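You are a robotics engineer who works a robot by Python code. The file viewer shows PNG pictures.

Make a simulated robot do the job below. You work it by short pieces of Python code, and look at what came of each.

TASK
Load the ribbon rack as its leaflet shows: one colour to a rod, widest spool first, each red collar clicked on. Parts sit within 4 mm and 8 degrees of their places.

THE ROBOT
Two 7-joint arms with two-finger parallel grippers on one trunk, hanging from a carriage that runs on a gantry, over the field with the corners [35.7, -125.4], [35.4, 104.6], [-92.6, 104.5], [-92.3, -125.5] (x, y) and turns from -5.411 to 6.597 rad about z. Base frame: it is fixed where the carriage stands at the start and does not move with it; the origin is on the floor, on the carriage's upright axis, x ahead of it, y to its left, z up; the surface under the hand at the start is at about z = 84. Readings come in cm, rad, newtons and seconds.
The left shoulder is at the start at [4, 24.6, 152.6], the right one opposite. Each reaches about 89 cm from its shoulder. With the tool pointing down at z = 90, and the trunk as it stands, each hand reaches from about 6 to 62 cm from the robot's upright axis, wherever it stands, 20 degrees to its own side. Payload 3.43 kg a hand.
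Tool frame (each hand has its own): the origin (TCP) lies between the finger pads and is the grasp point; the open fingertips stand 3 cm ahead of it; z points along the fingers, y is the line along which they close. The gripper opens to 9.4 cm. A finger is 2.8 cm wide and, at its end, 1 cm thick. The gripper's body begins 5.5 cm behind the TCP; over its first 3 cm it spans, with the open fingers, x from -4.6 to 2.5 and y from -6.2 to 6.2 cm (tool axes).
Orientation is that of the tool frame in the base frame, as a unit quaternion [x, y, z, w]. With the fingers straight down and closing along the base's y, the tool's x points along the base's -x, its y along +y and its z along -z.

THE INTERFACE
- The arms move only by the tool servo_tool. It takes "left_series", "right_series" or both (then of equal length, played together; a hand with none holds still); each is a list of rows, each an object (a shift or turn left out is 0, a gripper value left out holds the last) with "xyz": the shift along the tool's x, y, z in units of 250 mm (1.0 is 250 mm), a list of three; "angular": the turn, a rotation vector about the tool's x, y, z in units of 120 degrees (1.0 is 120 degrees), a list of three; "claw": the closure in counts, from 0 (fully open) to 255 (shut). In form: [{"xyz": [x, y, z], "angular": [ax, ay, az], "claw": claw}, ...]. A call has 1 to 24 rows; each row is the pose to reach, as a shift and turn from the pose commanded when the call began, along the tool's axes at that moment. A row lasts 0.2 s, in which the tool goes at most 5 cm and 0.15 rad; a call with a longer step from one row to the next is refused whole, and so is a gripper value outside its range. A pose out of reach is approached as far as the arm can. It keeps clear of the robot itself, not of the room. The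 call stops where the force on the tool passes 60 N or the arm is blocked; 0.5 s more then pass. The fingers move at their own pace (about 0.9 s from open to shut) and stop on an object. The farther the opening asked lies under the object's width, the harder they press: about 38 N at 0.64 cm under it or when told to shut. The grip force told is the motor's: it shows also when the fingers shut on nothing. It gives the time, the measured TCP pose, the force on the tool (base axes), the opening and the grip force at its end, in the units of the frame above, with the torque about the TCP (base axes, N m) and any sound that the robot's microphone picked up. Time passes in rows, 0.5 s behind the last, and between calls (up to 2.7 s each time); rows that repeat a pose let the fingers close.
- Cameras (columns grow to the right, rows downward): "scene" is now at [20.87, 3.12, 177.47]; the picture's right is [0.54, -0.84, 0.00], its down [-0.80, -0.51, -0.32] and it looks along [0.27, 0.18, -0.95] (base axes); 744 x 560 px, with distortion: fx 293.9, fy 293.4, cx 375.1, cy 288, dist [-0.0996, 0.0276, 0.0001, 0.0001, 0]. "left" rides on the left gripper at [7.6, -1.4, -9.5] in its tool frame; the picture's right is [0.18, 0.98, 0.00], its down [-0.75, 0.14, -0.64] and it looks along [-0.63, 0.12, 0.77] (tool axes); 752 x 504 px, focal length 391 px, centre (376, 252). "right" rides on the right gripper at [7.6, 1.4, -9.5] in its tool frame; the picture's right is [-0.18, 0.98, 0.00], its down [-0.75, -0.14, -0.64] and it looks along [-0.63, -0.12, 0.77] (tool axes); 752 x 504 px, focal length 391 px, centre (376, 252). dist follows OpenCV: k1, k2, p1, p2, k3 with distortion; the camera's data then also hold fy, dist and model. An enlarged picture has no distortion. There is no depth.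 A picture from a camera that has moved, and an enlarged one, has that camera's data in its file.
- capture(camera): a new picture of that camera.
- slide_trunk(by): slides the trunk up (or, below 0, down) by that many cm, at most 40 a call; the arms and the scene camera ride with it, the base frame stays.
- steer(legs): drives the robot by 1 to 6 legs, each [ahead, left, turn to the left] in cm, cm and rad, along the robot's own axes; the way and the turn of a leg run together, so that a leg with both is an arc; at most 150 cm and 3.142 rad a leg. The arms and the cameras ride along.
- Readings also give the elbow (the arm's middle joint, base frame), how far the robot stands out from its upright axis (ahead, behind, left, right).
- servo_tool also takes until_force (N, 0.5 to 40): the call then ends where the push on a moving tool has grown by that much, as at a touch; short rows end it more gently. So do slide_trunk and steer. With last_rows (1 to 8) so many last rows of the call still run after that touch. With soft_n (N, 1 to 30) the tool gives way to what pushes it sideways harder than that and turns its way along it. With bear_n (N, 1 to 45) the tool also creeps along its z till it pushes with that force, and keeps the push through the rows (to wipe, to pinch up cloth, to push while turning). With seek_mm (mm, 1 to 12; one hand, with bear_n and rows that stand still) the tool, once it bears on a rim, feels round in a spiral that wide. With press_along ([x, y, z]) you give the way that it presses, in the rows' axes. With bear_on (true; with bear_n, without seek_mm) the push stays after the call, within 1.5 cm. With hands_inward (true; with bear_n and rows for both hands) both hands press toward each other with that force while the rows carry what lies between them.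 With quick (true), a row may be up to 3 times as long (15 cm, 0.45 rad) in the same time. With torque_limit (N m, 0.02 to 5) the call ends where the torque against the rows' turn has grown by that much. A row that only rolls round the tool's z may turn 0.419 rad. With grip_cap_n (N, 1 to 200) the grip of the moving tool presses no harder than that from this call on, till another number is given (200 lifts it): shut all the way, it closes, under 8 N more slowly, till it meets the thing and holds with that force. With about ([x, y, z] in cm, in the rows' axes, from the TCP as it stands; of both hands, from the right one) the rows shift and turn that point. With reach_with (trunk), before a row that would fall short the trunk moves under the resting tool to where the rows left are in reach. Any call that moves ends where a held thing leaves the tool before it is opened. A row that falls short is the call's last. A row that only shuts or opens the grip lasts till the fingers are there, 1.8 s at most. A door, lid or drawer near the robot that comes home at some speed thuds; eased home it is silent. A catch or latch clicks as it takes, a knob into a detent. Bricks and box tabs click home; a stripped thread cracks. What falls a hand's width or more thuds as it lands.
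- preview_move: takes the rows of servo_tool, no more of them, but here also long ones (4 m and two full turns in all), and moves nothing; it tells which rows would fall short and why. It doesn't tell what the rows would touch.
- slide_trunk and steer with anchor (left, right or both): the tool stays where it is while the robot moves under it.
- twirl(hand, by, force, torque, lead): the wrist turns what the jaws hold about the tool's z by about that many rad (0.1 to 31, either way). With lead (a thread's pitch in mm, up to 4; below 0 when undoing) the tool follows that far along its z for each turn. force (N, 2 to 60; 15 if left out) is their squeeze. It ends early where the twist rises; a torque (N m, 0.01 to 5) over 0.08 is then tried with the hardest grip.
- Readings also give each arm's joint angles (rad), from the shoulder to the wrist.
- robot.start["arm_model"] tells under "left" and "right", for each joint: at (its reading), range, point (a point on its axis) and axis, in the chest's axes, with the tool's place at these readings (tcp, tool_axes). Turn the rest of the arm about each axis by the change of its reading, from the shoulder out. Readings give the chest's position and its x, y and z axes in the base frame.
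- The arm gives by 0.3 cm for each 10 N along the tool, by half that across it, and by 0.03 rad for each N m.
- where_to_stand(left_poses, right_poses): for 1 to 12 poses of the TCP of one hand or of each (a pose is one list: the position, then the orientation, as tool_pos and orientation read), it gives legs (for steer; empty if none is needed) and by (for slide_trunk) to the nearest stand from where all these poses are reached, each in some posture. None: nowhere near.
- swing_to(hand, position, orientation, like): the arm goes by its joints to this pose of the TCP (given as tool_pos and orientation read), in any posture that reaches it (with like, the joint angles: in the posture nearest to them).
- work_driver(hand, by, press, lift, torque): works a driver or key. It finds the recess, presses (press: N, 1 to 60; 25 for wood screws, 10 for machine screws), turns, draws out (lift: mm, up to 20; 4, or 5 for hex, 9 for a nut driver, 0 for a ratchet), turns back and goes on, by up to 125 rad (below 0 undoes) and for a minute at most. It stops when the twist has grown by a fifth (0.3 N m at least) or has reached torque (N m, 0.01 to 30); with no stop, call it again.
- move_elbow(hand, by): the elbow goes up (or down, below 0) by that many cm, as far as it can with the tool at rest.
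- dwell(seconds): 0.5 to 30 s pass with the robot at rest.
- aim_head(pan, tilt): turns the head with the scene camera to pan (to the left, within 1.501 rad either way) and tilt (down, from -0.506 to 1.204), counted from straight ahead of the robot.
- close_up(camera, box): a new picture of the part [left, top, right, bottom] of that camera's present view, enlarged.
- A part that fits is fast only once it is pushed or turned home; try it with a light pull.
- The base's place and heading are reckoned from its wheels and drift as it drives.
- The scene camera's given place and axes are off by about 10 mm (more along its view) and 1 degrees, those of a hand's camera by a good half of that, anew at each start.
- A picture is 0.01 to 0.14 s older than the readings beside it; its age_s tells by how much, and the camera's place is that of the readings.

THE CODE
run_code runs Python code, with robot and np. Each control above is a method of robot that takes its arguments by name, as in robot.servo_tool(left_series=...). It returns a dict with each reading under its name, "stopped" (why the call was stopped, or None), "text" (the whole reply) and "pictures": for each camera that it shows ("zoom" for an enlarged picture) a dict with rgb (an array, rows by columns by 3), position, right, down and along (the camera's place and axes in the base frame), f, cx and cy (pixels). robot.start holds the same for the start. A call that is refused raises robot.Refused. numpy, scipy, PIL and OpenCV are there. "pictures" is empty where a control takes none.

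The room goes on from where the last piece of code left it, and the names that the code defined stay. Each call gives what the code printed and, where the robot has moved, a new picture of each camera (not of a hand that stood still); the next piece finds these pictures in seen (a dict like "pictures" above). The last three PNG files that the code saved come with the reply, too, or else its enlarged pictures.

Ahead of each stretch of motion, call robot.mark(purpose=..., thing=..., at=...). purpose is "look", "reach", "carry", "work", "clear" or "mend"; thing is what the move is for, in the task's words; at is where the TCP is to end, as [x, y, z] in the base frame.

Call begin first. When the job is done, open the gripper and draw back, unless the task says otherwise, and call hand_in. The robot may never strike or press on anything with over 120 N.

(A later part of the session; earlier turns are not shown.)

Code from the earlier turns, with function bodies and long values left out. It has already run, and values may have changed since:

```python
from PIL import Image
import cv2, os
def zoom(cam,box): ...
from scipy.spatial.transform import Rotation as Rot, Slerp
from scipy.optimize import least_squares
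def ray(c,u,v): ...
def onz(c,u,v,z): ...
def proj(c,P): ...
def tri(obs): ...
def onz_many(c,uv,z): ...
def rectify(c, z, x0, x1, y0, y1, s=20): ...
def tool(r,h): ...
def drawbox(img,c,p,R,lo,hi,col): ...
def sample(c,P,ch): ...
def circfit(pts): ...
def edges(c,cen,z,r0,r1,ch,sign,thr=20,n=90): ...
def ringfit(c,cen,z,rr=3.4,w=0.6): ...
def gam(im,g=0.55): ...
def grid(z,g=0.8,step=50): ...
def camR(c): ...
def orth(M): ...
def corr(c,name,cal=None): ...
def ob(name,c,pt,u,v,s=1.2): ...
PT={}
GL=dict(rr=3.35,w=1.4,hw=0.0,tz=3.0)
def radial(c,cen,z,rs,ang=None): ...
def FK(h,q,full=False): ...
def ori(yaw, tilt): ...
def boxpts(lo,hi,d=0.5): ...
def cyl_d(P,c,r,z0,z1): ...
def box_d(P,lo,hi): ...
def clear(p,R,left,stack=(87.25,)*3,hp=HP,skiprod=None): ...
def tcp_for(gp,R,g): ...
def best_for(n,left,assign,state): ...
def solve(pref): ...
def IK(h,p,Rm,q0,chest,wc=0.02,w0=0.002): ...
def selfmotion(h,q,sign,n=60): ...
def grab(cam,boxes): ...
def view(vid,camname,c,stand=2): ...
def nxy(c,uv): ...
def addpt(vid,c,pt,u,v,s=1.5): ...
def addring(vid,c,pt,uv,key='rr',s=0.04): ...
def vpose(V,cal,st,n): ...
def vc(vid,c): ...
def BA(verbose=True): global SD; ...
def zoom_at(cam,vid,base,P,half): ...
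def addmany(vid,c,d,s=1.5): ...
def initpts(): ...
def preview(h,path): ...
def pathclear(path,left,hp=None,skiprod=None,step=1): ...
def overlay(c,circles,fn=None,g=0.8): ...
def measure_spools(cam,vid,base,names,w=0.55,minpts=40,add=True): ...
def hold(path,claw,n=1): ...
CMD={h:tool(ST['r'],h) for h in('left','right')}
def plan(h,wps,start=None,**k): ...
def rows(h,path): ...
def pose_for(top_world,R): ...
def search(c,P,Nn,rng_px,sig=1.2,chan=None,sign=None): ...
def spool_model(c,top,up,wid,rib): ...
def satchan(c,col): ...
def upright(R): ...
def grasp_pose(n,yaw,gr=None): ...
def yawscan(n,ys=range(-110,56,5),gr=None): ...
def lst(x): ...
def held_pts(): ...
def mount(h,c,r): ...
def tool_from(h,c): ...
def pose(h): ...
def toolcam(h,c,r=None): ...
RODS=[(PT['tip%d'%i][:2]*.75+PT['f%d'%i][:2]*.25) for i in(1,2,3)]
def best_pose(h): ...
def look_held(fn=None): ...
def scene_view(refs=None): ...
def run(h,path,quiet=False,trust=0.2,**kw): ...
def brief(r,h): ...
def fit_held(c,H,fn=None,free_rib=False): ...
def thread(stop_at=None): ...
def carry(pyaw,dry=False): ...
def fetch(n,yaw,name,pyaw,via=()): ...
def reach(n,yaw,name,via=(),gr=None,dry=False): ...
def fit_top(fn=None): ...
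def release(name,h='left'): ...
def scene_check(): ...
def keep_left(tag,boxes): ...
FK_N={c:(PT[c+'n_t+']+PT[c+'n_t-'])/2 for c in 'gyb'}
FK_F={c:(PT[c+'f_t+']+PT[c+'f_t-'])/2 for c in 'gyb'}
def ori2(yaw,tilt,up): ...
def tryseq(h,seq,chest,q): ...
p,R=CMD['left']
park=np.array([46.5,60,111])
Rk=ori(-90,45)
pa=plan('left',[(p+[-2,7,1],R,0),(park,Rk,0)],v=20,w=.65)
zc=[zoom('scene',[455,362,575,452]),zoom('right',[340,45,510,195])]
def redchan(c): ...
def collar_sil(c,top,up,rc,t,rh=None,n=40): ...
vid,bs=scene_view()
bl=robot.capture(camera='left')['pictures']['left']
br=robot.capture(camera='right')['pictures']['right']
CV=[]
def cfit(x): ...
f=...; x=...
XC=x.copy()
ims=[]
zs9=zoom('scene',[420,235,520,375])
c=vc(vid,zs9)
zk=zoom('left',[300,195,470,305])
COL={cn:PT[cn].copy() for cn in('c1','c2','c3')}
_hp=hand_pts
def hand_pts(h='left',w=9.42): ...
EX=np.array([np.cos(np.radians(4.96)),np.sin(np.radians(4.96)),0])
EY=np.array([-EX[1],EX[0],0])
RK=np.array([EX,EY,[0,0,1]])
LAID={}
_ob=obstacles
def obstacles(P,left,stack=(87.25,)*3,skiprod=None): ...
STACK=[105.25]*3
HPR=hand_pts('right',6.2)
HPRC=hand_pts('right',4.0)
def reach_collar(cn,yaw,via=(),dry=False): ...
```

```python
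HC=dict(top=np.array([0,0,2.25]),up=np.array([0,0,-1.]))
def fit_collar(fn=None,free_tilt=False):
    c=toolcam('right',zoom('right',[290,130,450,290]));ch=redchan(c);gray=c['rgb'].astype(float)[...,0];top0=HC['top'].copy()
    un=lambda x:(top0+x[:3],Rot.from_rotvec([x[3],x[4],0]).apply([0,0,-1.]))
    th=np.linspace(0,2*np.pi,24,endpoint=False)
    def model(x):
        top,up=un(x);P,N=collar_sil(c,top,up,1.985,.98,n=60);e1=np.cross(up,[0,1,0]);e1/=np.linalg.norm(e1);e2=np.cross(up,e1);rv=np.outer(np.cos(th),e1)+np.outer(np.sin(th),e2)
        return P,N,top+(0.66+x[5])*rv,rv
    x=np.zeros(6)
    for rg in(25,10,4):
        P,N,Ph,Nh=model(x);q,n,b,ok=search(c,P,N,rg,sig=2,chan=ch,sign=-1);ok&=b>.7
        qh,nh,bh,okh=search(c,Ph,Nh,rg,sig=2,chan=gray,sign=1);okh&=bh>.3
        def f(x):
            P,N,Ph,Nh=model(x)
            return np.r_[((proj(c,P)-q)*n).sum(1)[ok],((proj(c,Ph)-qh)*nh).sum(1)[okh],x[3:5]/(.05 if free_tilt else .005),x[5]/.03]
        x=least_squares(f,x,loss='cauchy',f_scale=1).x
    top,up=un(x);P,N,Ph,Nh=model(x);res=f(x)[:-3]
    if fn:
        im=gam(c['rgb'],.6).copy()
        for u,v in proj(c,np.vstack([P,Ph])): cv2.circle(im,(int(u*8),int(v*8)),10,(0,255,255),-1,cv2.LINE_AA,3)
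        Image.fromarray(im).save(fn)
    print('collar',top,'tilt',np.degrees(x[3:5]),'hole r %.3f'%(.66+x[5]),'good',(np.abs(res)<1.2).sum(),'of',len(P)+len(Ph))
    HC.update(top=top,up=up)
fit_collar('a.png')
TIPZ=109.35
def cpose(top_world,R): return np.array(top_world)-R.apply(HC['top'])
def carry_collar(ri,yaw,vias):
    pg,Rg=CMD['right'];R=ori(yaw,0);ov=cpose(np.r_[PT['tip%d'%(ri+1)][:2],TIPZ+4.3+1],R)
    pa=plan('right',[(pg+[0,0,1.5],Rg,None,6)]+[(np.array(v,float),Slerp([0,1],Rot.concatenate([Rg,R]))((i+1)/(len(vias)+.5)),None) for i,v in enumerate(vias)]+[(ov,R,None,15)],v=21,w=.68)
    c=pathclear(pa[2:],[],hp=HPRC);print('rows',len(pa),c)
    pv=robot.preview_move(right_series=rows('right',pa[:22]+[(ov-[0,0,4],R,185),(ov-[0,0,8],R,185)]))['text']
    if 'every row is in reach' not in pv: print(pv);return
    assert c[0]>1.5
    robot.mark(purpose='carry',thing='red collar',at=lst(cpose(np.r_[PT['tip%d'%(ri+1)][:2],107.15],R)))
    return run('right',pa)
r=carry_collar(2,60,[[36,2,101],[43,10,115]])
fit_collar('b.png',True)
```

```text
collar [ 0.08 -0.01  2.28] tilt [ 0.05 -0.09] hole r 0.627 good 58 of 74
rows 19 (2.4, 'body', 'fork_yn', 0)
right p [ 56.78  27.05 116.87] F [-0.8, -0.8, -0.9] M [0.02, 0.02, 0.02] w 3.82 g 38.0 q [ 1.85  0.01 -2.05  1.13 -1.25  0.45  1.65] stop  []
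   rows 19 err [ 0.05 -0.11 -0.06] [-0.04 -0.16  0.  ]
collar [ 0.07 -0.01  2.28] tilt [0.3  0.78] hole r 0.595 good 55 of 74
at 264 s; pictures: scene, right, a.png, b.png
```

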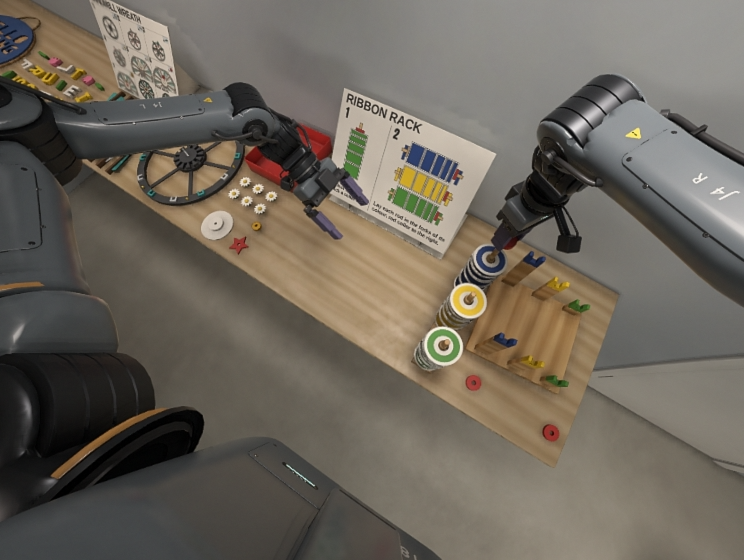

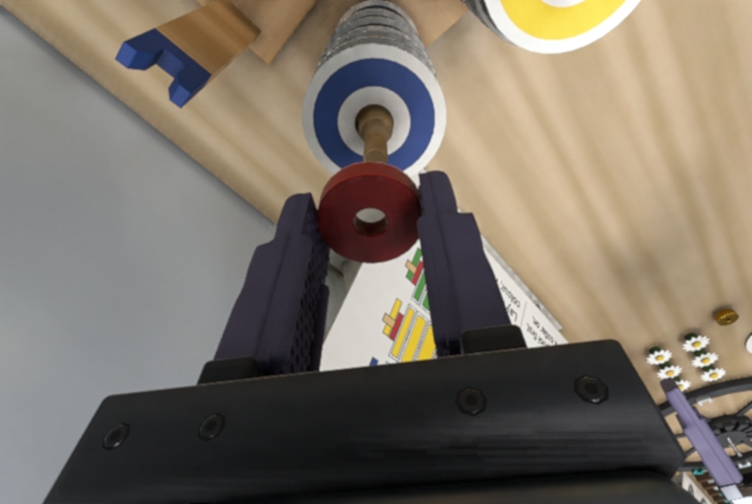

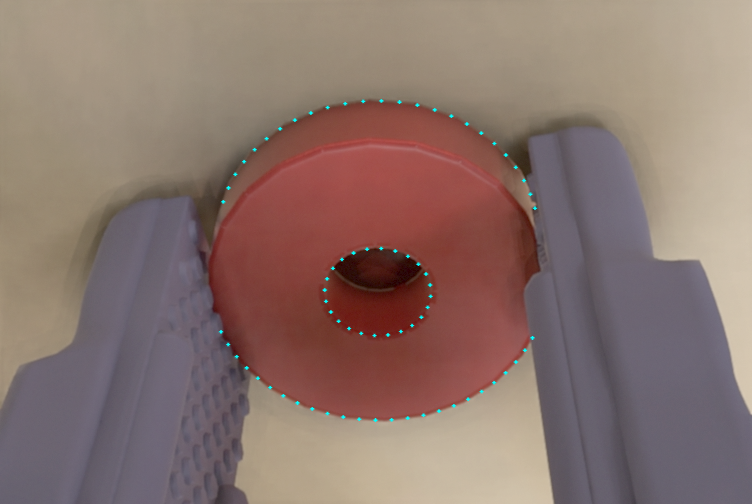

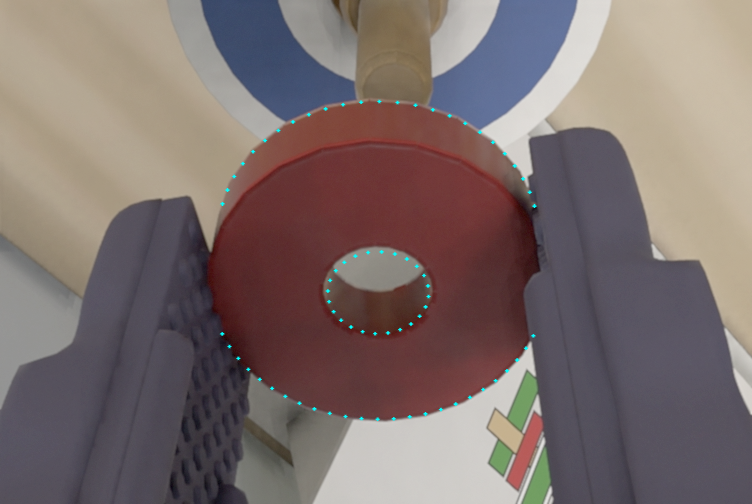

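```python
HC['up']=np.array([0,0,-1.])
def world_cam(h,c,pR):
    t=toolcam(h,c);p,R=pR;d=dict(t);d['position']=p+R.apply(t['position'])
    for k in('right','down','along'): d[k]=R.apply(t[k])
    return d
def circle(cen,rad,angs,e1): 
    e2=np.cross([0,0,1],e1);rv=np.outer(np.cos(angs),e1)+np.outer(np.sin(angs),e2);return cen+rad*rv,rv
def see_tip(ri,col,fn='a.png'):
    pR=best_pose('right');c=world_cam('right',zoom('right',[300,35,450,185]),pR);xy=PT['tip%d'%(ri+1)][:2]
    ch=satchan(c,col);x=np.r_[xy,105.25];th=np.linspace(0,2*np.pi,60,endpoint=False);ex=np.array([1.,0,0])
    def ring(x): 
        a,n=circle(x,GL['rr'],th,ex);b,_=circle(x,2.0,th,ex);return np.vstack([a,b]),np.vstack([n,-n])
    for rg in(20,8,4):
        P,N=ring(x);q,n,b,ok=search(c,P,N,rg,sig=2,chan=ch,sign=-1);ok&=b>1
        x=least_squares(lambda x:((proj(c,ring(x)[0])-q)*n).sum(1)[ok],x,loss='cauchy',f_scale=1).x
    print('top spool',x,'-> height offset %.2f'%(x[2]-105.25))
    dz=.6*(x[2]-105.25)
    z2=world_cam('right',zoom('right',[333,92,417,176]),pR)
    im=gam(z2['rgb'],.8).astype(float);lo_,hi_=np.percentile(im,[2,90]);im=np.clip((im-lo_)/(hi_-lo_)*255,0,255).astype(np.uint8);raw=im.copy()
    for z,rad in((TIPZ,.48),(TIPZ-.12,.6),(106.15,.78),(106.03,.9),(105.25,.9)):
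        for u,v in proj(z2,circle(np.r_[xy,z+dz],rad,th[::2],ex)[0]): cv2.circle(im,(int(u*8),int(v*8)),9,(255,0,255),-1,cv2.LINE_AA,3)
    Image.fromarray(np.hstack([raw[:,150:600],im[:,150:600]])).resize((1350,756),Image.LANCZOS).save(fn)
    ct=pR[0]+pR[1].apply(HC['top']);print('collar world',ct,'rod',xy,'cmd',CMD['right'][0]+CMD['right'][1].apply(HC['top']))
    return z2,dz,pR
z2_,dz_,pR_=see_tip(2,'B')
zk=zoom('left',[375,230,485,340]);c=vc('leftP',zk);ct=pR_[0]+pR_[1].apply(HC['top'])
overlay(c,[(np.r_[PT['tip3'][:2],TIPZ-.12],.6),(ct,1.985),(ct-[0,0,1],1.985)],'b.png')
vid,bs=scene_view();zk2=zoom('scene',[470,215,540,285]);overlay(vc(vid,zk2),[(np.r_[PT['tip3'][:2],TIPZ],.48),(ct,1.985),(ct-[0,0,1],1.985)],'c.png');0
```

```text
top spool [ 56.62  26.95 105.14] -> height offset -0.11
collar world [ 56.73  26.97 114.57] rod [56.7  27.09] cmd [ 56.71  27.07 114.64]
at 264 s; pictures: a.png, b.png, c.png
```

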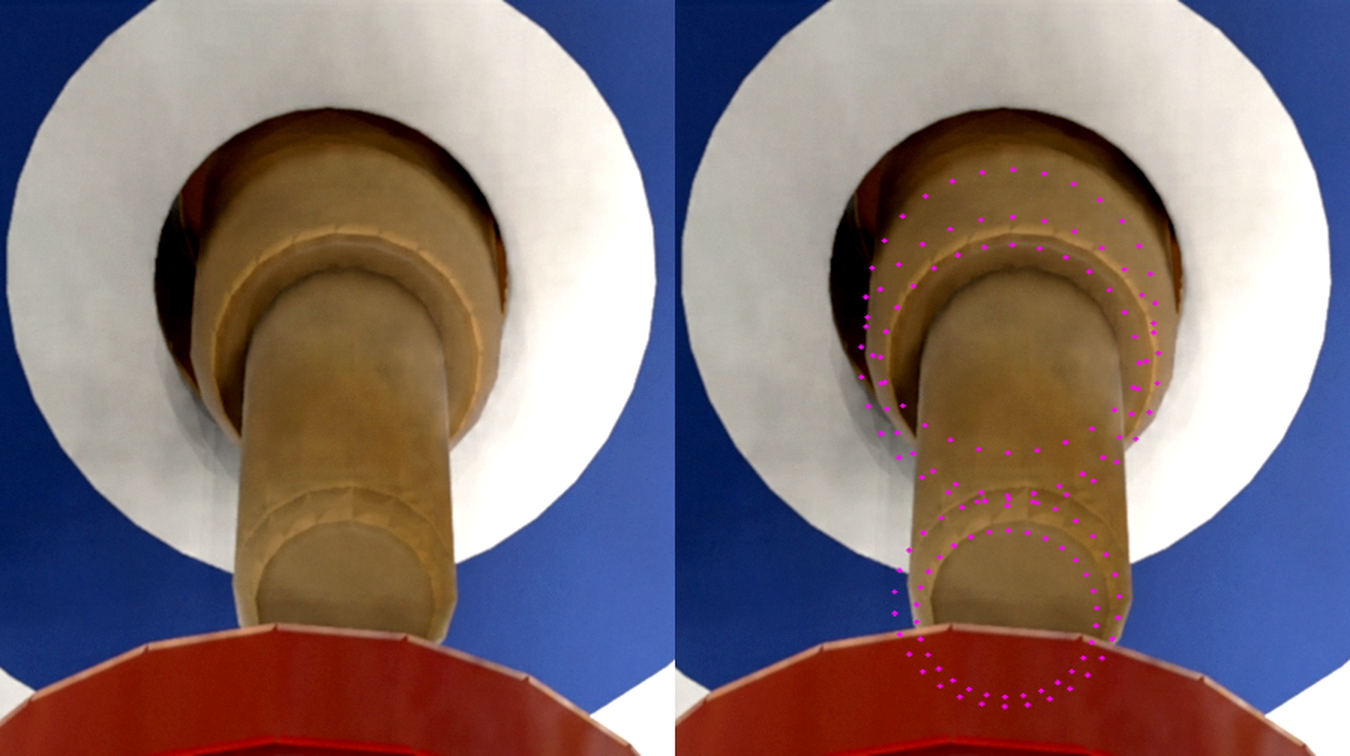

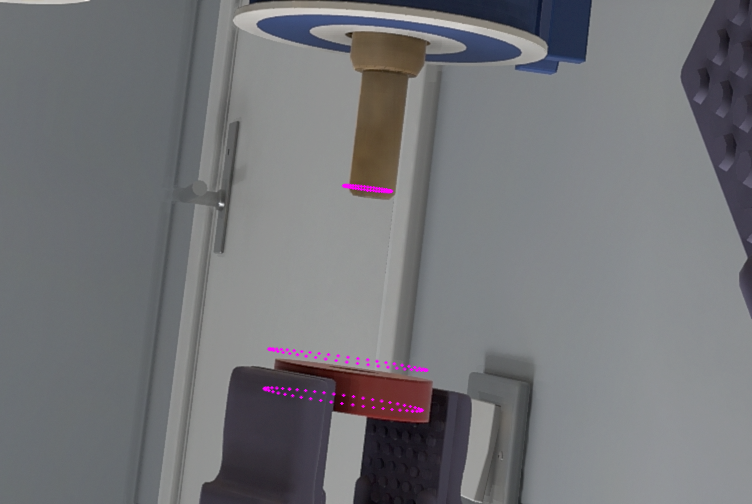

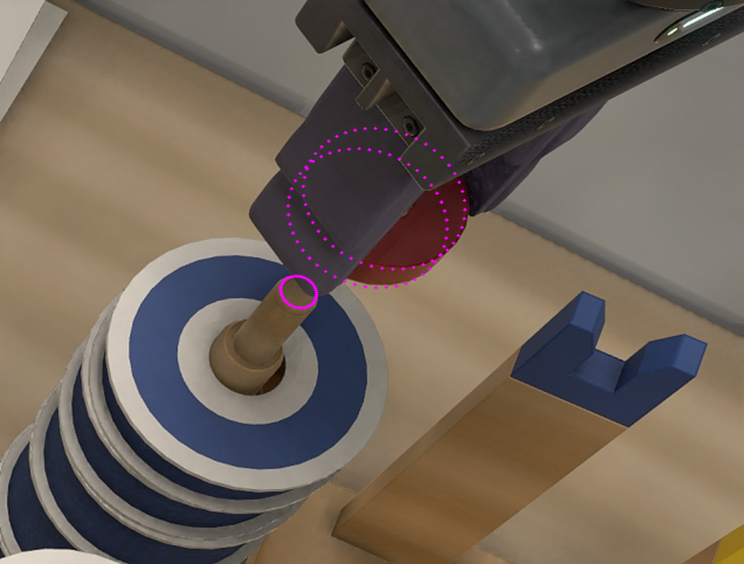

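```python
def collar_z():
    p,R=best_pose('right');return (p+R.apply(HC['top']))[2]-1.0
def collar_down(shift,z_end=105.9,f=7):
    p,R=CMD['right'];zb=(p+R.apply(HC['top']))[2]-1;q=p+np.r_[shift,0]
    pa=plan('right',[(q+[0,0,110.6-zb],R,None,5),(q+[0,0,109.0-zb],R,None,1.5),(q+[0,0,z_end-zb],R,None,2.5)],blend=1)
    r=run('right',pa,until_force=f,trust=0);print('collar bottom z %.2f'%collar_z());return r
r=collar_down([-.12,.11])
zk=zoom('left',[375,215,485,300]);Image.fromarray(gam(zk['rgb'],.8)).save('a.png')
```

```text
right p [ 56.66  27.42 109.36] F [-0.4, -0.1, 3.9] M [0.0, -0.01, 0.0] w 3.82 g 37.7 q [ 1.74 -0.01 -2.11  1.1  -1.14  0.38  1.68] stop  []
   rows 16 err [0.04 0.17 0.18] [ 0.02 -0.22  0.  ]
collar bottom z 106.08
at 268 s; pictures: scene, right, a.png
```

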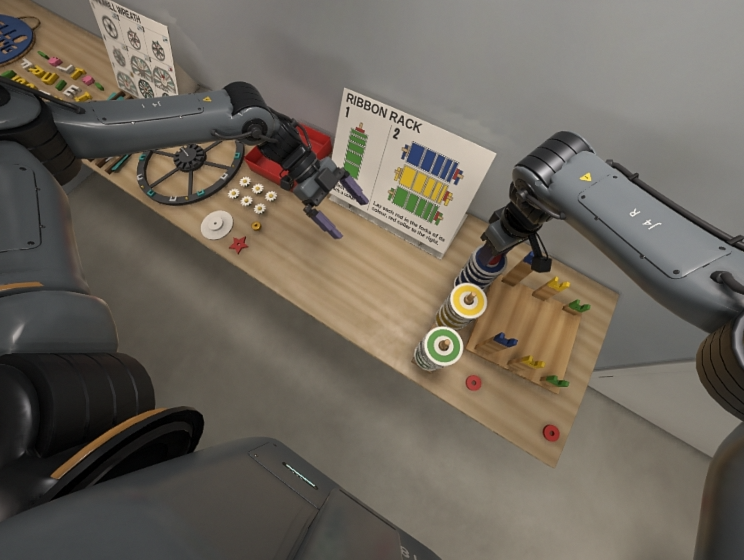

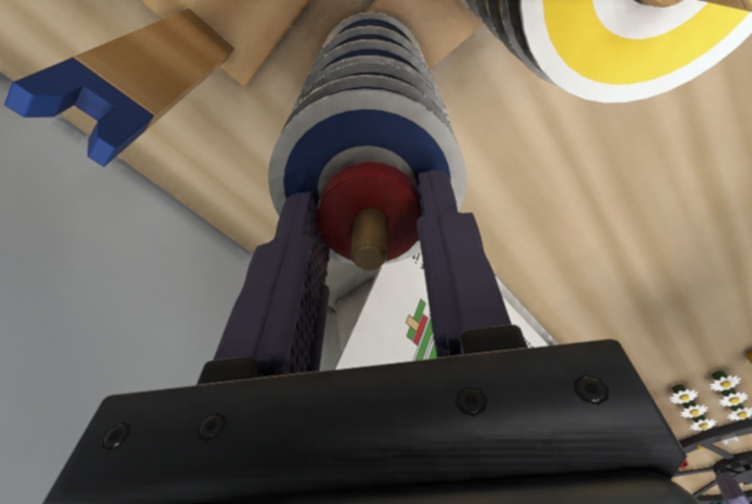

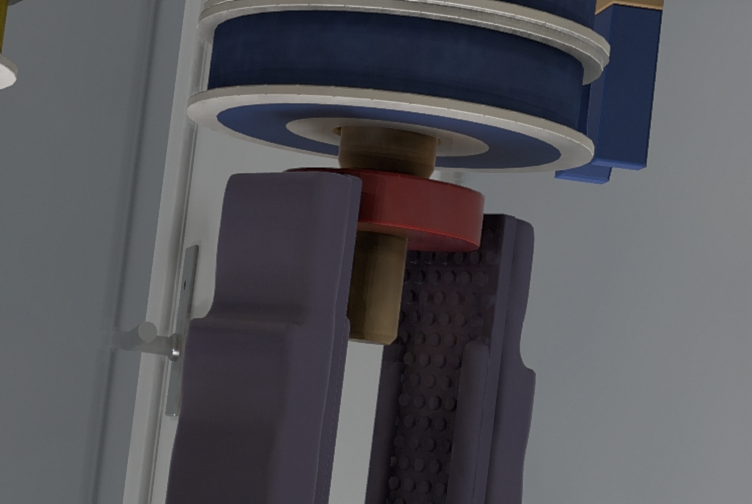

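```python
p,R=CMD['right']
robot.mark(purpose='work',thing='red collar',at=lst(p-[0,0,.3]))
r=run('right',plan('right',[(p-[0,0,.8],R,None,.9)],blend=1),until_force=17,trust=0)
print(r['text']);print(collar_z())
zk=zoom('left',[375,215,485,300]);Image.fromarray(gam(zk['rgb'],.8)).save('a.png')
```

```text
right p [ 56.77  27.28 109.39] F [0.9, 0.6, 3.5] M [0.1, -0.1, -0.03] w 3.82 g 38.4 q [ 1.73 -0.01 -2.11  1.1  -1.14  0.38  1.67] stop stopped in row 6 (right hand): the force on the tool changed by as much as  ['heard: snap']
   rows 6 err [0.15 0.03 0.21] [ 0.44 -0.25  0.  ]
time_s: 270.2
left_tool_pos: [46.73, 59.8, 110.93]
left_orientation: [0.652, 0.655, -0.271, 0.269]
left_contact_force: [0.2, 0.2, 0.7]
left_moment: [0.0, -0.02, -0.01]
left_width: 9.38
left_grasp_force: 0.1
left_joint angles: [1.724, 1.164, -2.1, 1.67, -0.731, 0.691, 0.668]
left_elbow: [19.0, 84.17, 142.06]
right_tool_pos: [56.77, 27.28, 109.39]
right_orientation: [-0.5, 0.866, 0.002, 0.004]
right_contact_force: [0.9, 0.6, 3.5]
right_moment: [0.1, -0.1, -0.03]
right_width: 3.82
right_grasp_force: 38.4
right_joint angles: [1.73, -0.007, -2.107, 1.096, -1.141, 0.379, 1.669]
right_elbow: [36.9, 7.8, 144.9]
right joints allow a turn about the tool's z of: [1.571, -5.061]
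trunk travel left (down, up): [-56.6, 21.5]
robot x, y, heading: [-0.9, 29.59, -0.002]
stands out: [63.2, 9.4, 62.2, 31.5]
chest position: [-0.85, 29.48, 141.28]
chest axes: [[1.0, 0.0001, 0.0002], [-0.0001, 1.0, 0.0], [-0.0002, 0.0, 1.0]]
head pan, tilt: [0.571, 1.239]
heard: snap
stopped in row 6 (right hand): the force on the tool changed by as much as was asked; the commanded pose now lies on the row's line, as far along as the tool got
106.05359319447939
at 270 s; pictures: scene, a.png
```

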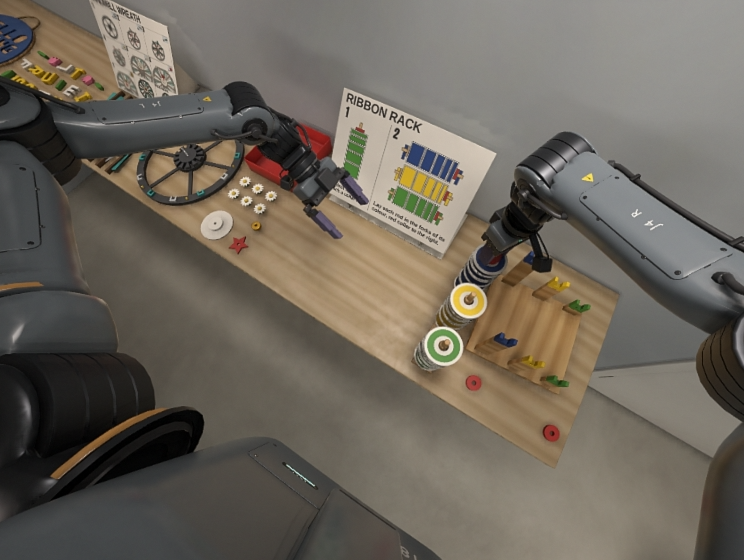

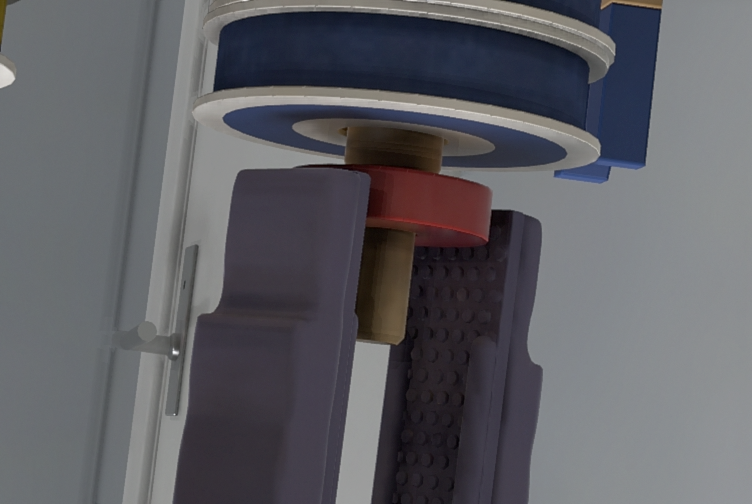

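```python
def pull_check(box=None):
    p,R=CMD['right']
    r=run('right',hold(plan('right',[(p+[0,0,.7],R,None,1.5)],blend=1),185,2),trust=0)
    z=zoom('left',box) if box else None
    run('right',plan('right',[(p+[0,0,.08],R,None,1.5)],blend=1),trust=0)
    return r,z
zb_=zoom('left',[360,60,520,300])
r,z=pull_check([360,60,520,300])
Image.fromarray(np.hstack([gam(zb_['rgb'],.8)[:,200:560],gam(z['rgb'],.8)[:,200:560]])).save('a.png')
```

```text
right p [ 56.66  27.51 110.  ] F [1.5, -0.5, -3.1] M [-0.1, -0.19, 0.01] w 3.82 g 37.7 q [ 1.74 -0.01 -2.1   1.1  -1.16  0.38  1.67] stop  []
   rows 6 err [0.04 0.26 0.12] [-0.08 -0.28  0.  ]
right p [ 56.76  27.23 109.28] F [0.5, -0.6, -1.2] M [-0.02, -0.08, 0.02] w 3.82 g 38.3 q [ 1.73 -0.01 -2.1   1.09 -1.15  0.38  1.67] stop  []
   rows 4 err [ 0.14 -0.02  0.02] [ 0.02 -0.22 -0.1 ]
at 272 s; pictures: scene, a.png
```

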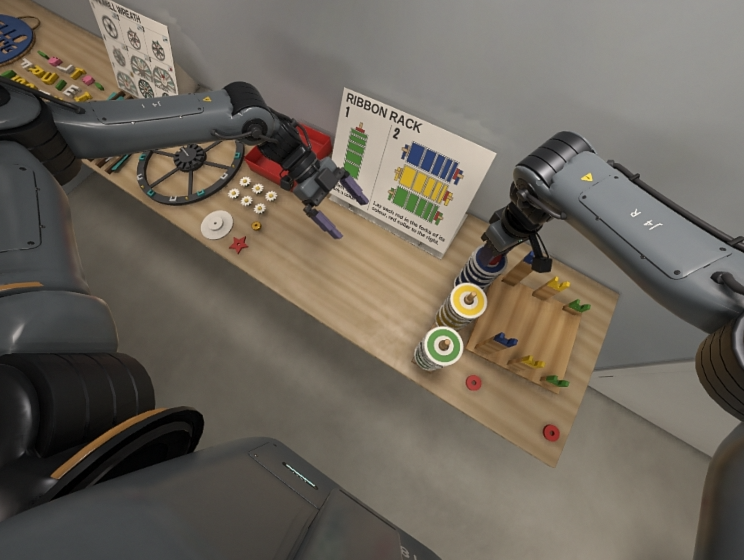

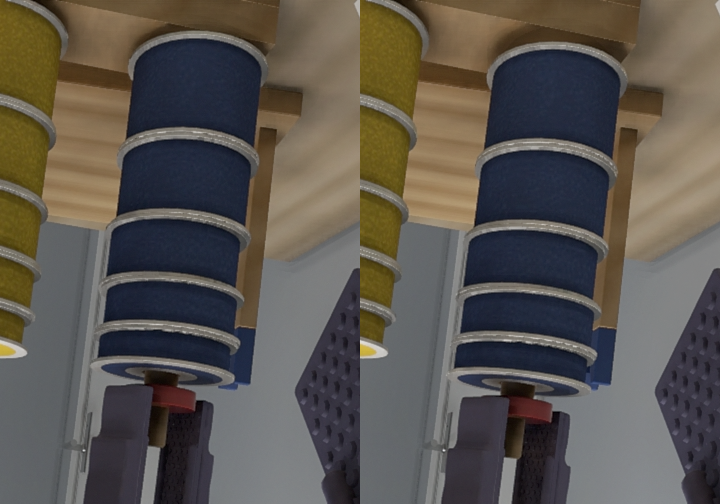

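```python
def release_collar():
    p,R=CMD['right'];end=p+[0,0,5.5]+R.apply([2,0,0])
    robot.mark(purpose='clear',thing='red collar',at=lst(end))
    return run('right',[(p,R,88)]+plan('right',[(p+[0,0,3],R,88,10),(end,R,88)],v=14,blend=2,claw0=88),quiet=True)
_ob2=obstacles
COLLARED=set()
def obstacles(P,left,stack=(87.25,)*3,skiprod=None):
    d=_ob2(P,left,stack,skiprod)
    for i in COLLARED:
        if stack[i] is not None: d['collar%d'%i]=cyl_d(P,RODS[i],2.1,106,107.3).min()
    for cn,q in COL.items():
        if cn!=TARGET[0]: d[cn]=cyl_d(P,q,2,80,85).min()
    return d
TARGET=['c3'];COL.pop('c2')
release_collar();COLLARED.add(2)
r=reach_collar('c3',60,via=[([42,4,111],ori(60,0),88)])
assert r['stopped'] is None and 3.6<r['right_width']<4.05
COL.pop('c3');HC['top']=np.array([0,0,2.25]);fit_collar()
r=carry_collar(1,62,[[34,-7,99],[39,12,116]])
fit_collar();z2_,dz_,pR_=see_tip(1,'Y')
zk=zoom('left',[280,215,390,325]);c=vc('leftP',zk);ct=pR_[0]+pR_[1].apply(HC['top'])
overlay(c,[(np.r_[PT['tip2'][:2],TIPZ-.12],.6),(ct,1.985),(ct-[0,0,1],1.985)],'b.png');0
```

```text
rows 20 (1.2, 'finger', 'table', 19)
right p [ 33.73 -10.18  87.2 ] F [0.0, 0.0, -0.9] M [-0.02, 0.0, -0.03] w 3.9 g 37.9 q [ 1.3   1.1  -2.17  1.75 -0.75 -0.25  1.1 ] stop  []
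   rows 22 err [ 0.24  0.01 -0.05] [ 0.02 -0.26 -0.1 ]
collar [-0.05 -0.01  2.36] tilt [-0.1   0.49] hole r 0.640 good 60 of 74
rows 19 (3.9, 'finger', 'table', 0)
right p [ 45.25  26.97 116.92] F [0.4, 0.5, -0.5] M [0.02, 0.03, 0.01] w 3.9 g 38.0 q [ 1.93  0.19 -1.96  1.71 -1.2   0.3   2.  ] stop  []
   rows 19 err [ 0.08 -0.11 -0.09] [ 0.26  0.02 -0.25]
collar [-0.07 -0.02  2.38] tilt [-0.14  1.07] hole r 0.625 good 56 of 74
top spool [ 45.25  26.92 105.26] -> height offset 0.01
collar world [ 45.28  27.05 114.53] rod [45.21 27.12] cmd [ 45.24  27.12 114.61]
at 283 s; pictures: scene, right, a.png, b.png
```

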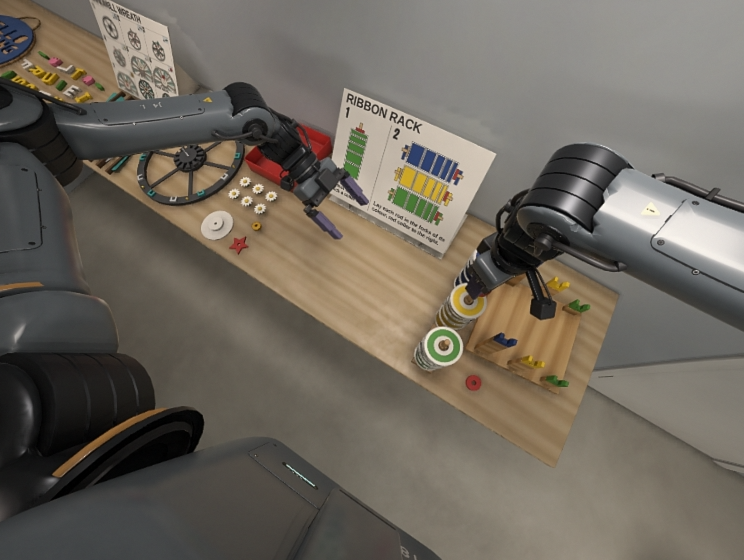

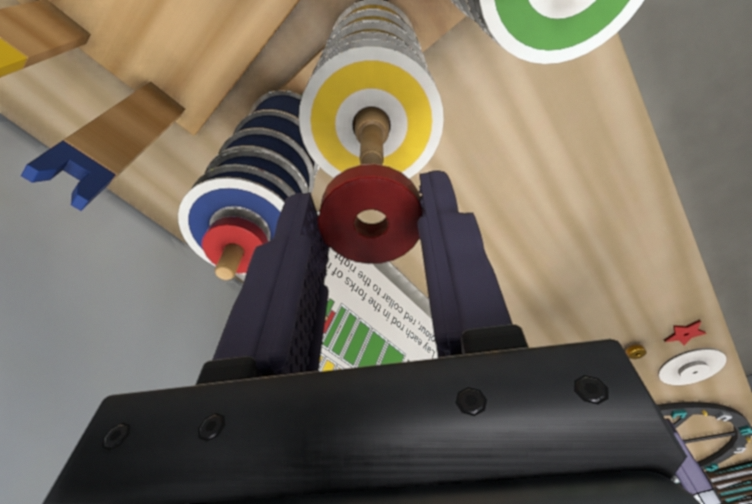

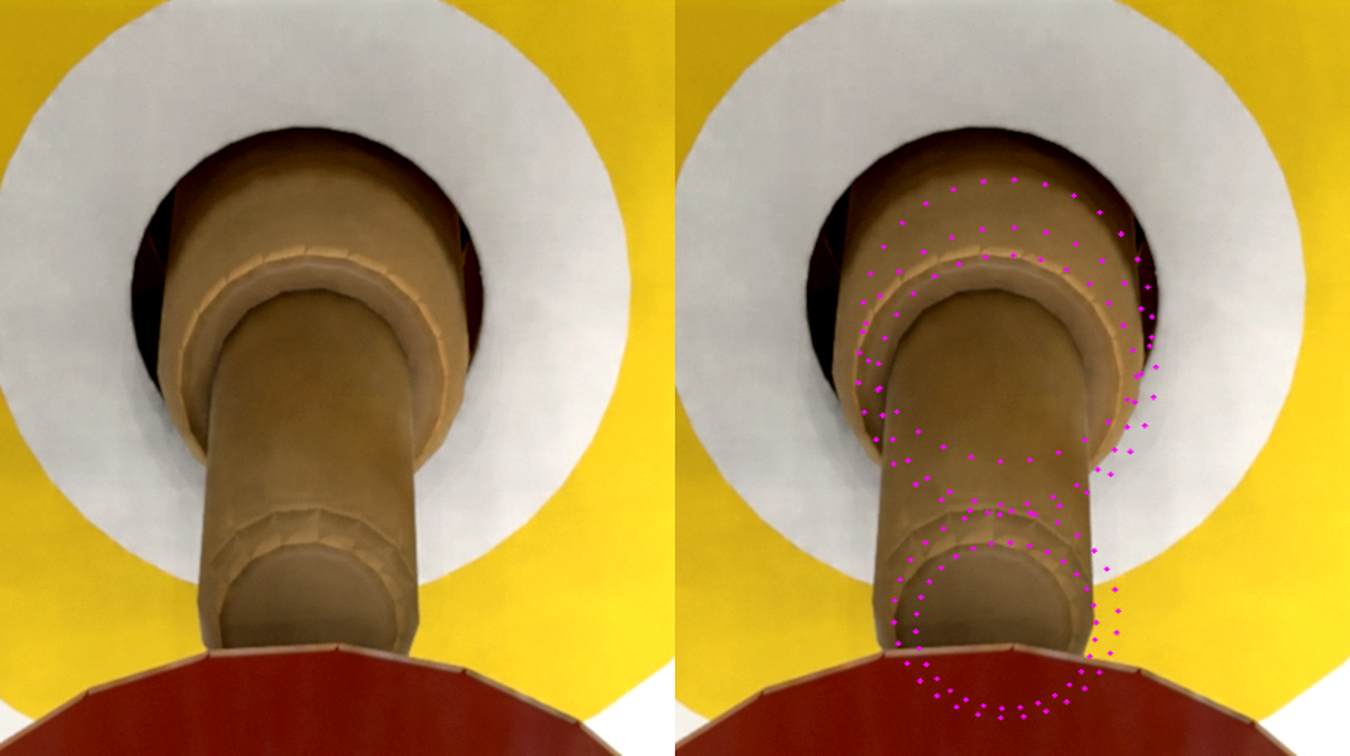

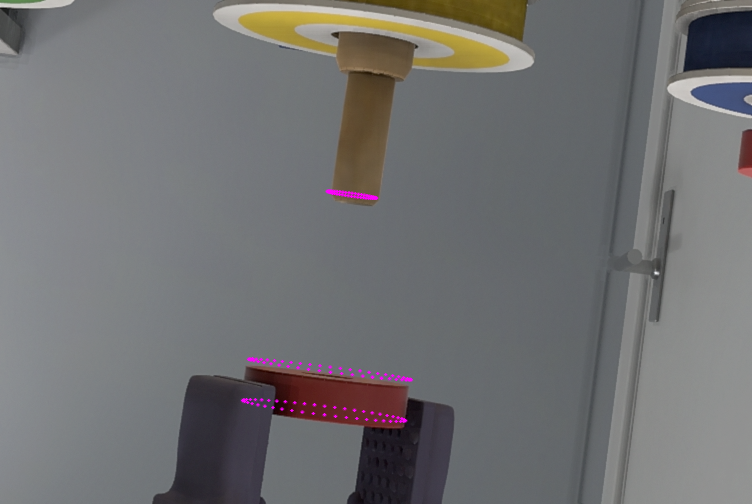

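```python
def collar_on(shift):
    p,R=CMD['right'];zb=(p+R.apply(HC['top']))[2]-1;q=p+np.r_[shift,0];HC['up']=np.array([0,0,-1.])
    robot.mark(purpose='work',thing='red collar',at=lst(q+[0,0,106.1-zb]))
    pa=plan('right',[(q+[0,0,110.4-zb],R,None,5),(q+[0,0,109.0-zb],R,None,1.5),(q+[0,0,106.3-zb],R,None,2.5),(q+[0,0,105.1-zb],R,None,1.0)],blend=1)
    r=run('right',pa,until_force=20,trust=0);print('collar bottom z %.2f'%collar_z());return r
r=collar_on([.04,.01])
zk=zoom('left',[280,205,390,290]);Image.fromarray(gam(zk['rgb'],.8)).save('a.png')
```

```text
right p [ 45.23  27.12 109.45] F [-0.3, -0.3, 0.6] M [0.01, -0.07, 0.0] w 3.9 g 37.9 q [ 1.78  0.17 -2.02  1.66 -1.13  0.17  1.97] stop stopped in row 21 (right hand): the force on the tool changed by as much as ['heard: snap']
   rows 21 err [0.   0.05 0.  ] [ 0.32 -0.18 -0.2 ]
collar bottom z 106.00
at 289 s; pictures: scene, right, a.png
```

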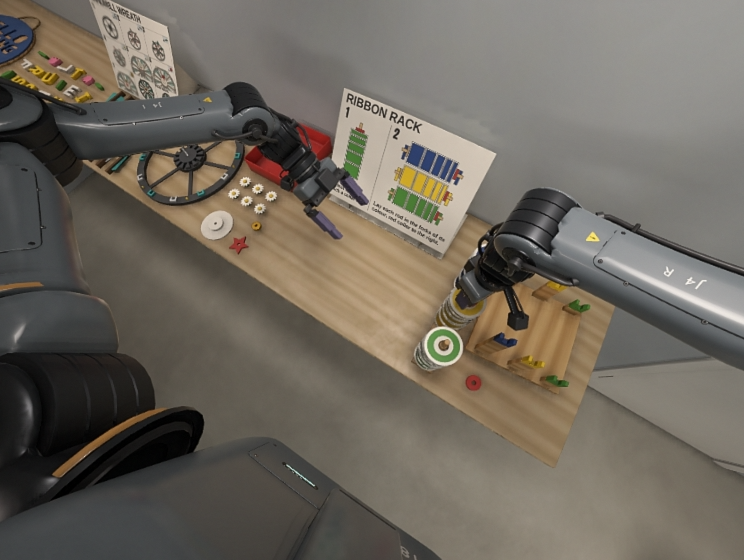

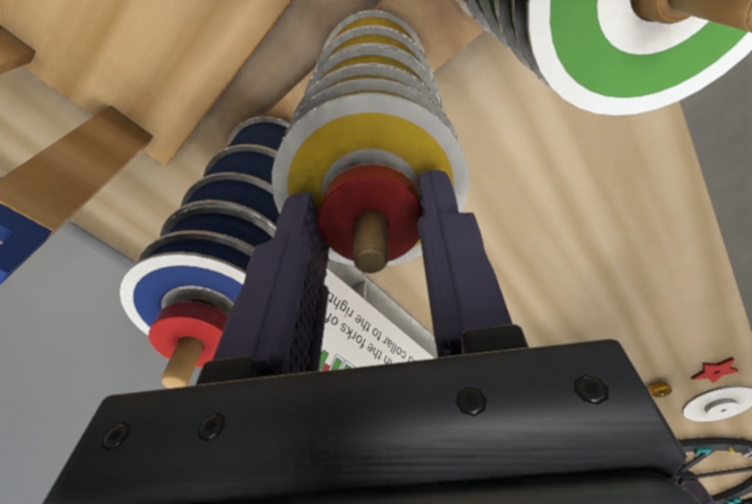

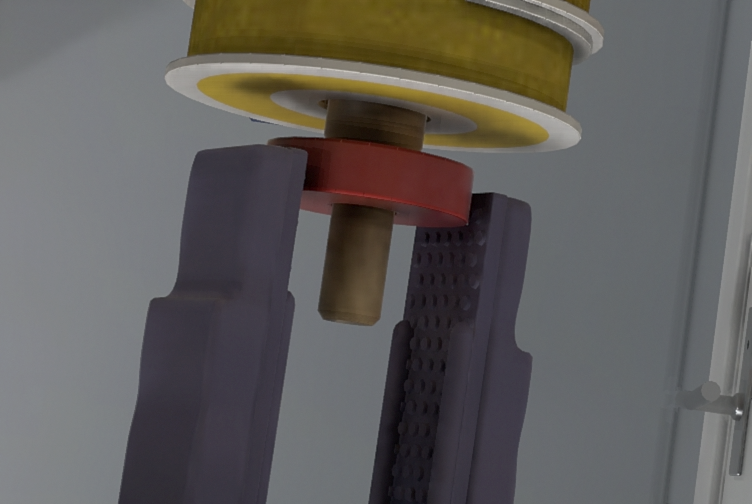

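```python
r,z=pull_check()
release_collar();COLLARED.add(1);TARGET[0]='c1'
for y in range(10,101,10): print(y,[min(clear(COL['c1']+[0,0,2.25+dz],ori(y,0),[],STACK,HPR)[k] for dz in(1.5,6,12)) for k in(0,1)])
```

```text
right p [ 45.12  27.09 110.03] F [0.6, -0.4, -2.5] M [0.04, -0.13, 0.0] w 3.9 g 38.5 q [ 1.79  0.17 -2.02  1.66 -1.14  0.18  1.98] stop  []
   rows 6 err [-0.11  0.02 -0.12] [ 0.01 -0.1  -0.2 ]
right p [ 45.27  27.08 109.42] F [0.6, 0.4, -2.5] M [0.09, -0.09, 0.02] w 3.9 g 38.2 q [ 1.78  0.17 -2.02  1.66 -1.14  0.17  1.97] stop  []
   rows 4 err [ 0.04  0.01 -0.11] [ 0.05  0.06 -0.2 ]
10 [(2.8, 'finger', 'table'), (2.9, 'wrist', 'fork_bn')]
20 [(2.8, 'finger', 'table'), (2.8, 'wrist', 'fork_bn')]
30 [(2.8, 'finger', 'table'), (2.9, 'wrist', 'fork_bn')]
40 [(2.8, 'finger', 'table'), (2.8, 'wrist', 'fork_bn')]
50 [(2.8, 'finger', 'table'), (2.9, 'body', 'fork_bn')]
60 [(2.0, 'body', 'fork_bn'), (2.6, 'finger', 'rackbase')]
70 [(1.4, 'body', 'fork_bn'), (2.5, 'finger', 'rackbase')]
80 [(1.5, 'body', 'fork_bn'), (2.5, 'finger', 'rackbase')]
90 [(1.7, 'body', 'fork_bn'), (2.6, 'finger', 'rackbase')]
100 [(1.9, 'body', 'fork_bn'), (2.6, 'finger', 'rackbase')]
at 293 s; pictures: scene, right
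```

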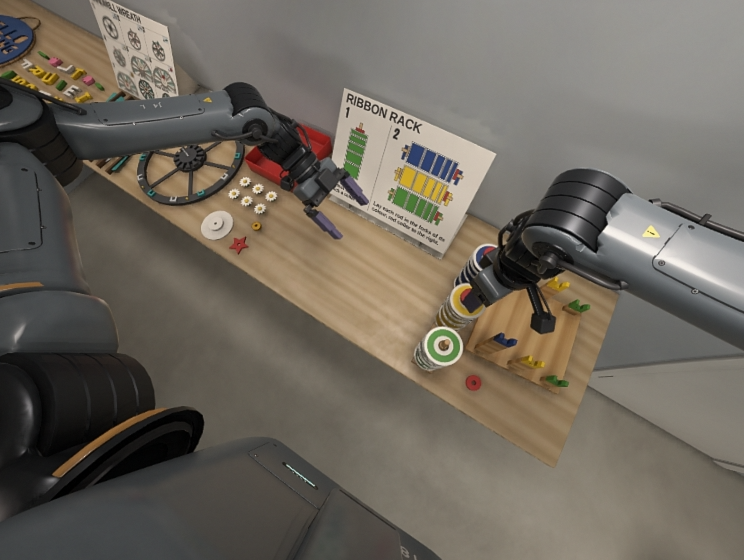

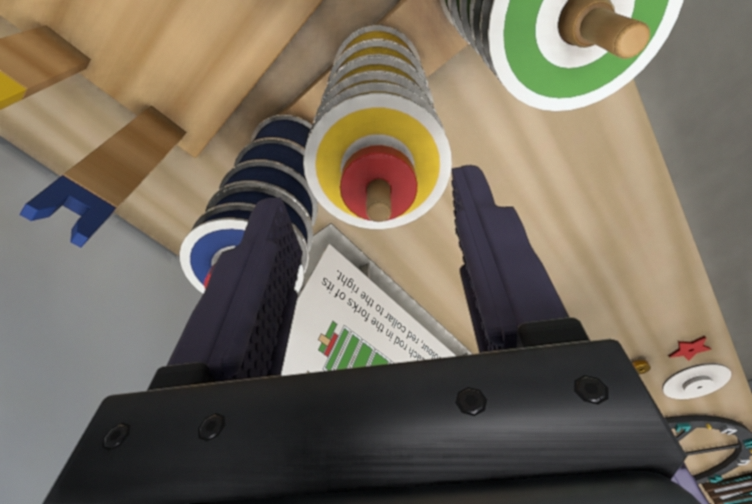

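```python
r=reach_collar('c1',50,via=[([36,16,112],ori(54,0),88),([34.2,13.3,104],ori(50,0),88)])
assert r['stopped'] is None and 3.6<r['right_width']<4.05
COL.pop('c1');HC['top']=np.array([0,0,2.25]);fit_collar()
r=carry_collar(0,60,[[34.2,13.5,104],[34,19,116]])
fit_collar();z2_,dz_,pR_=see_tip(0,'G')
```

```text
rows 16 (1.2, 'finger', 'table', 15)
right p [34.13 12.98 87.16] F [0.7, -0.5, -0.7] M [-0.04, -0.02, 0.03] w 3.84 g 38.7 q [ 1.29  0.52 -2.16  1.77 -0.89 -0.38  1.89] stop  []
   rows 18 err [-0.04 -0.16 -0.09] [-0.1  -0.05  0.05]
collar [-0.29 -0.02  2.33] tilt [ 0.1  -0.08] hole r 0.624 good 57 of 74
rows 14 (2.6, 'body', 'fork_bn', 2)
right p [ 33.56  26.73 116.86] F [0.6, 1.0, 0.0] M [0.0, 0.02, -0.03] w 3.84 g 37.4 q [ 1.92  0.25 -1.85  2.11 -1.24  0.2   2.38] stop  []
   rows 14 err [-0.07 -0.14 -0.12] [-0.   -0.   -0.25]
collar [-0.3  -0.03  2.34] tilt [-0.13  0.02] hole r 0.627 good 53 of 74
top spool [ 33.74  26.86 105.14] -> height offset -0.11
collar world [ 33.78  26.94 114.46] rod [33.79 27.11] cmd [ 33.79  27.08 114.62]
at 300 s; pictures: scene, right, a.png
```

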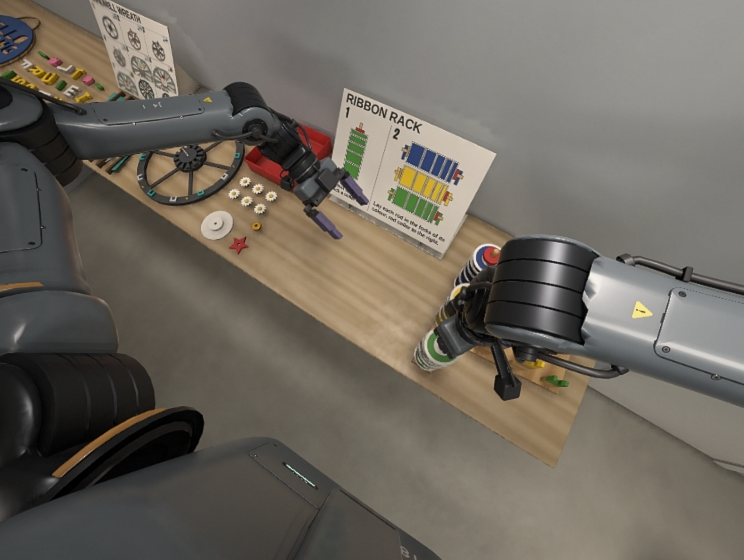

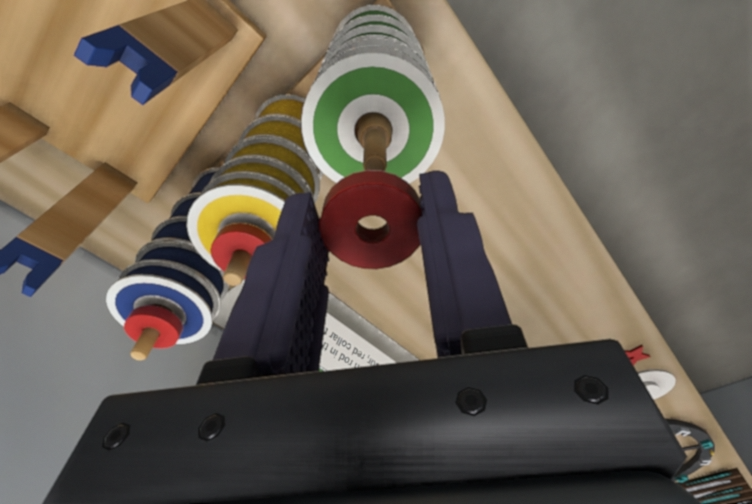

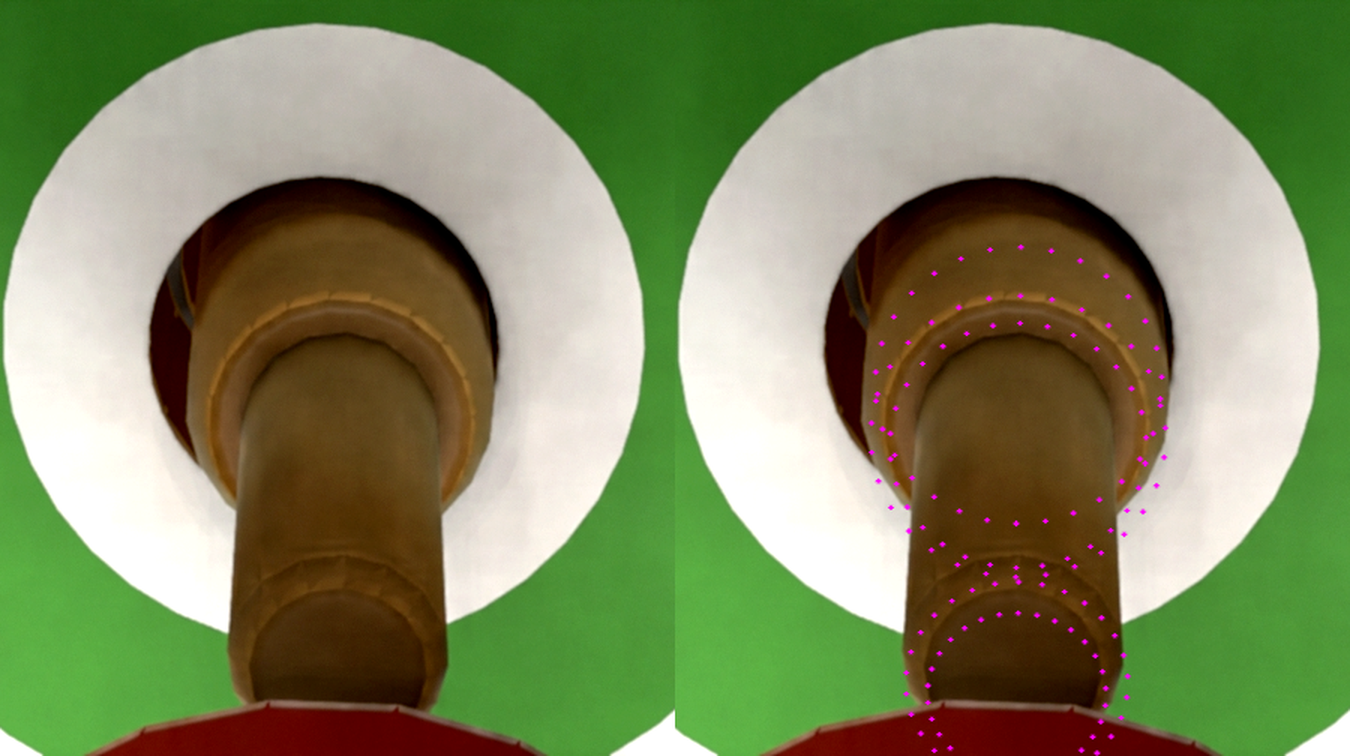

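```python
r=collar_on([-.04,.03])
if 'snap' in r['text']:
    r,z=pull_check()
```

```text
right p [ 33.68  26.86 109.32] F [0.2, 0.5, 1.1] M [0.04, -0.11, 0.02] w 3.84 g 38.3 q [ 1.78  0.2  -1.96  2.05 -1.17  0.02  2.34] stop stopped in row 21 (right hand): the force on the tool changed by as much as ['heard: snap']
   rows 21 err [ 0.1  -0.01  0.  ] [ 0.06 -0.1  -0.2 ]
collar bottom z 106.04
right p [ 33.4   26.85 109.97] F [-0.3, 1.1, -1.6] M [0.01, -0.11, -0.01] w 3.84 g 38.0 q [ 1.79  0.21 -1.96  2.06 -1.18  0.04  2.35] stop  []
   rows 6 err [-0.18 -0.02 -0.05] [ 0.06 -0.1  -0.2 ]
right p [ 33.65  26.84 109.32] F [-1.1, 0.8, 2.2] M [0.03, 0.05, -0.01] w 3.84 g 37.6 q [ 1.78  0.21 -1.96  2.05 -1.17  0.03  2.34] stop  []
   rows 4 err [ 0.07 -0.03 -0.08] [-0.  -0.  -0.2]
at 308 s; pictures: scene, right
```

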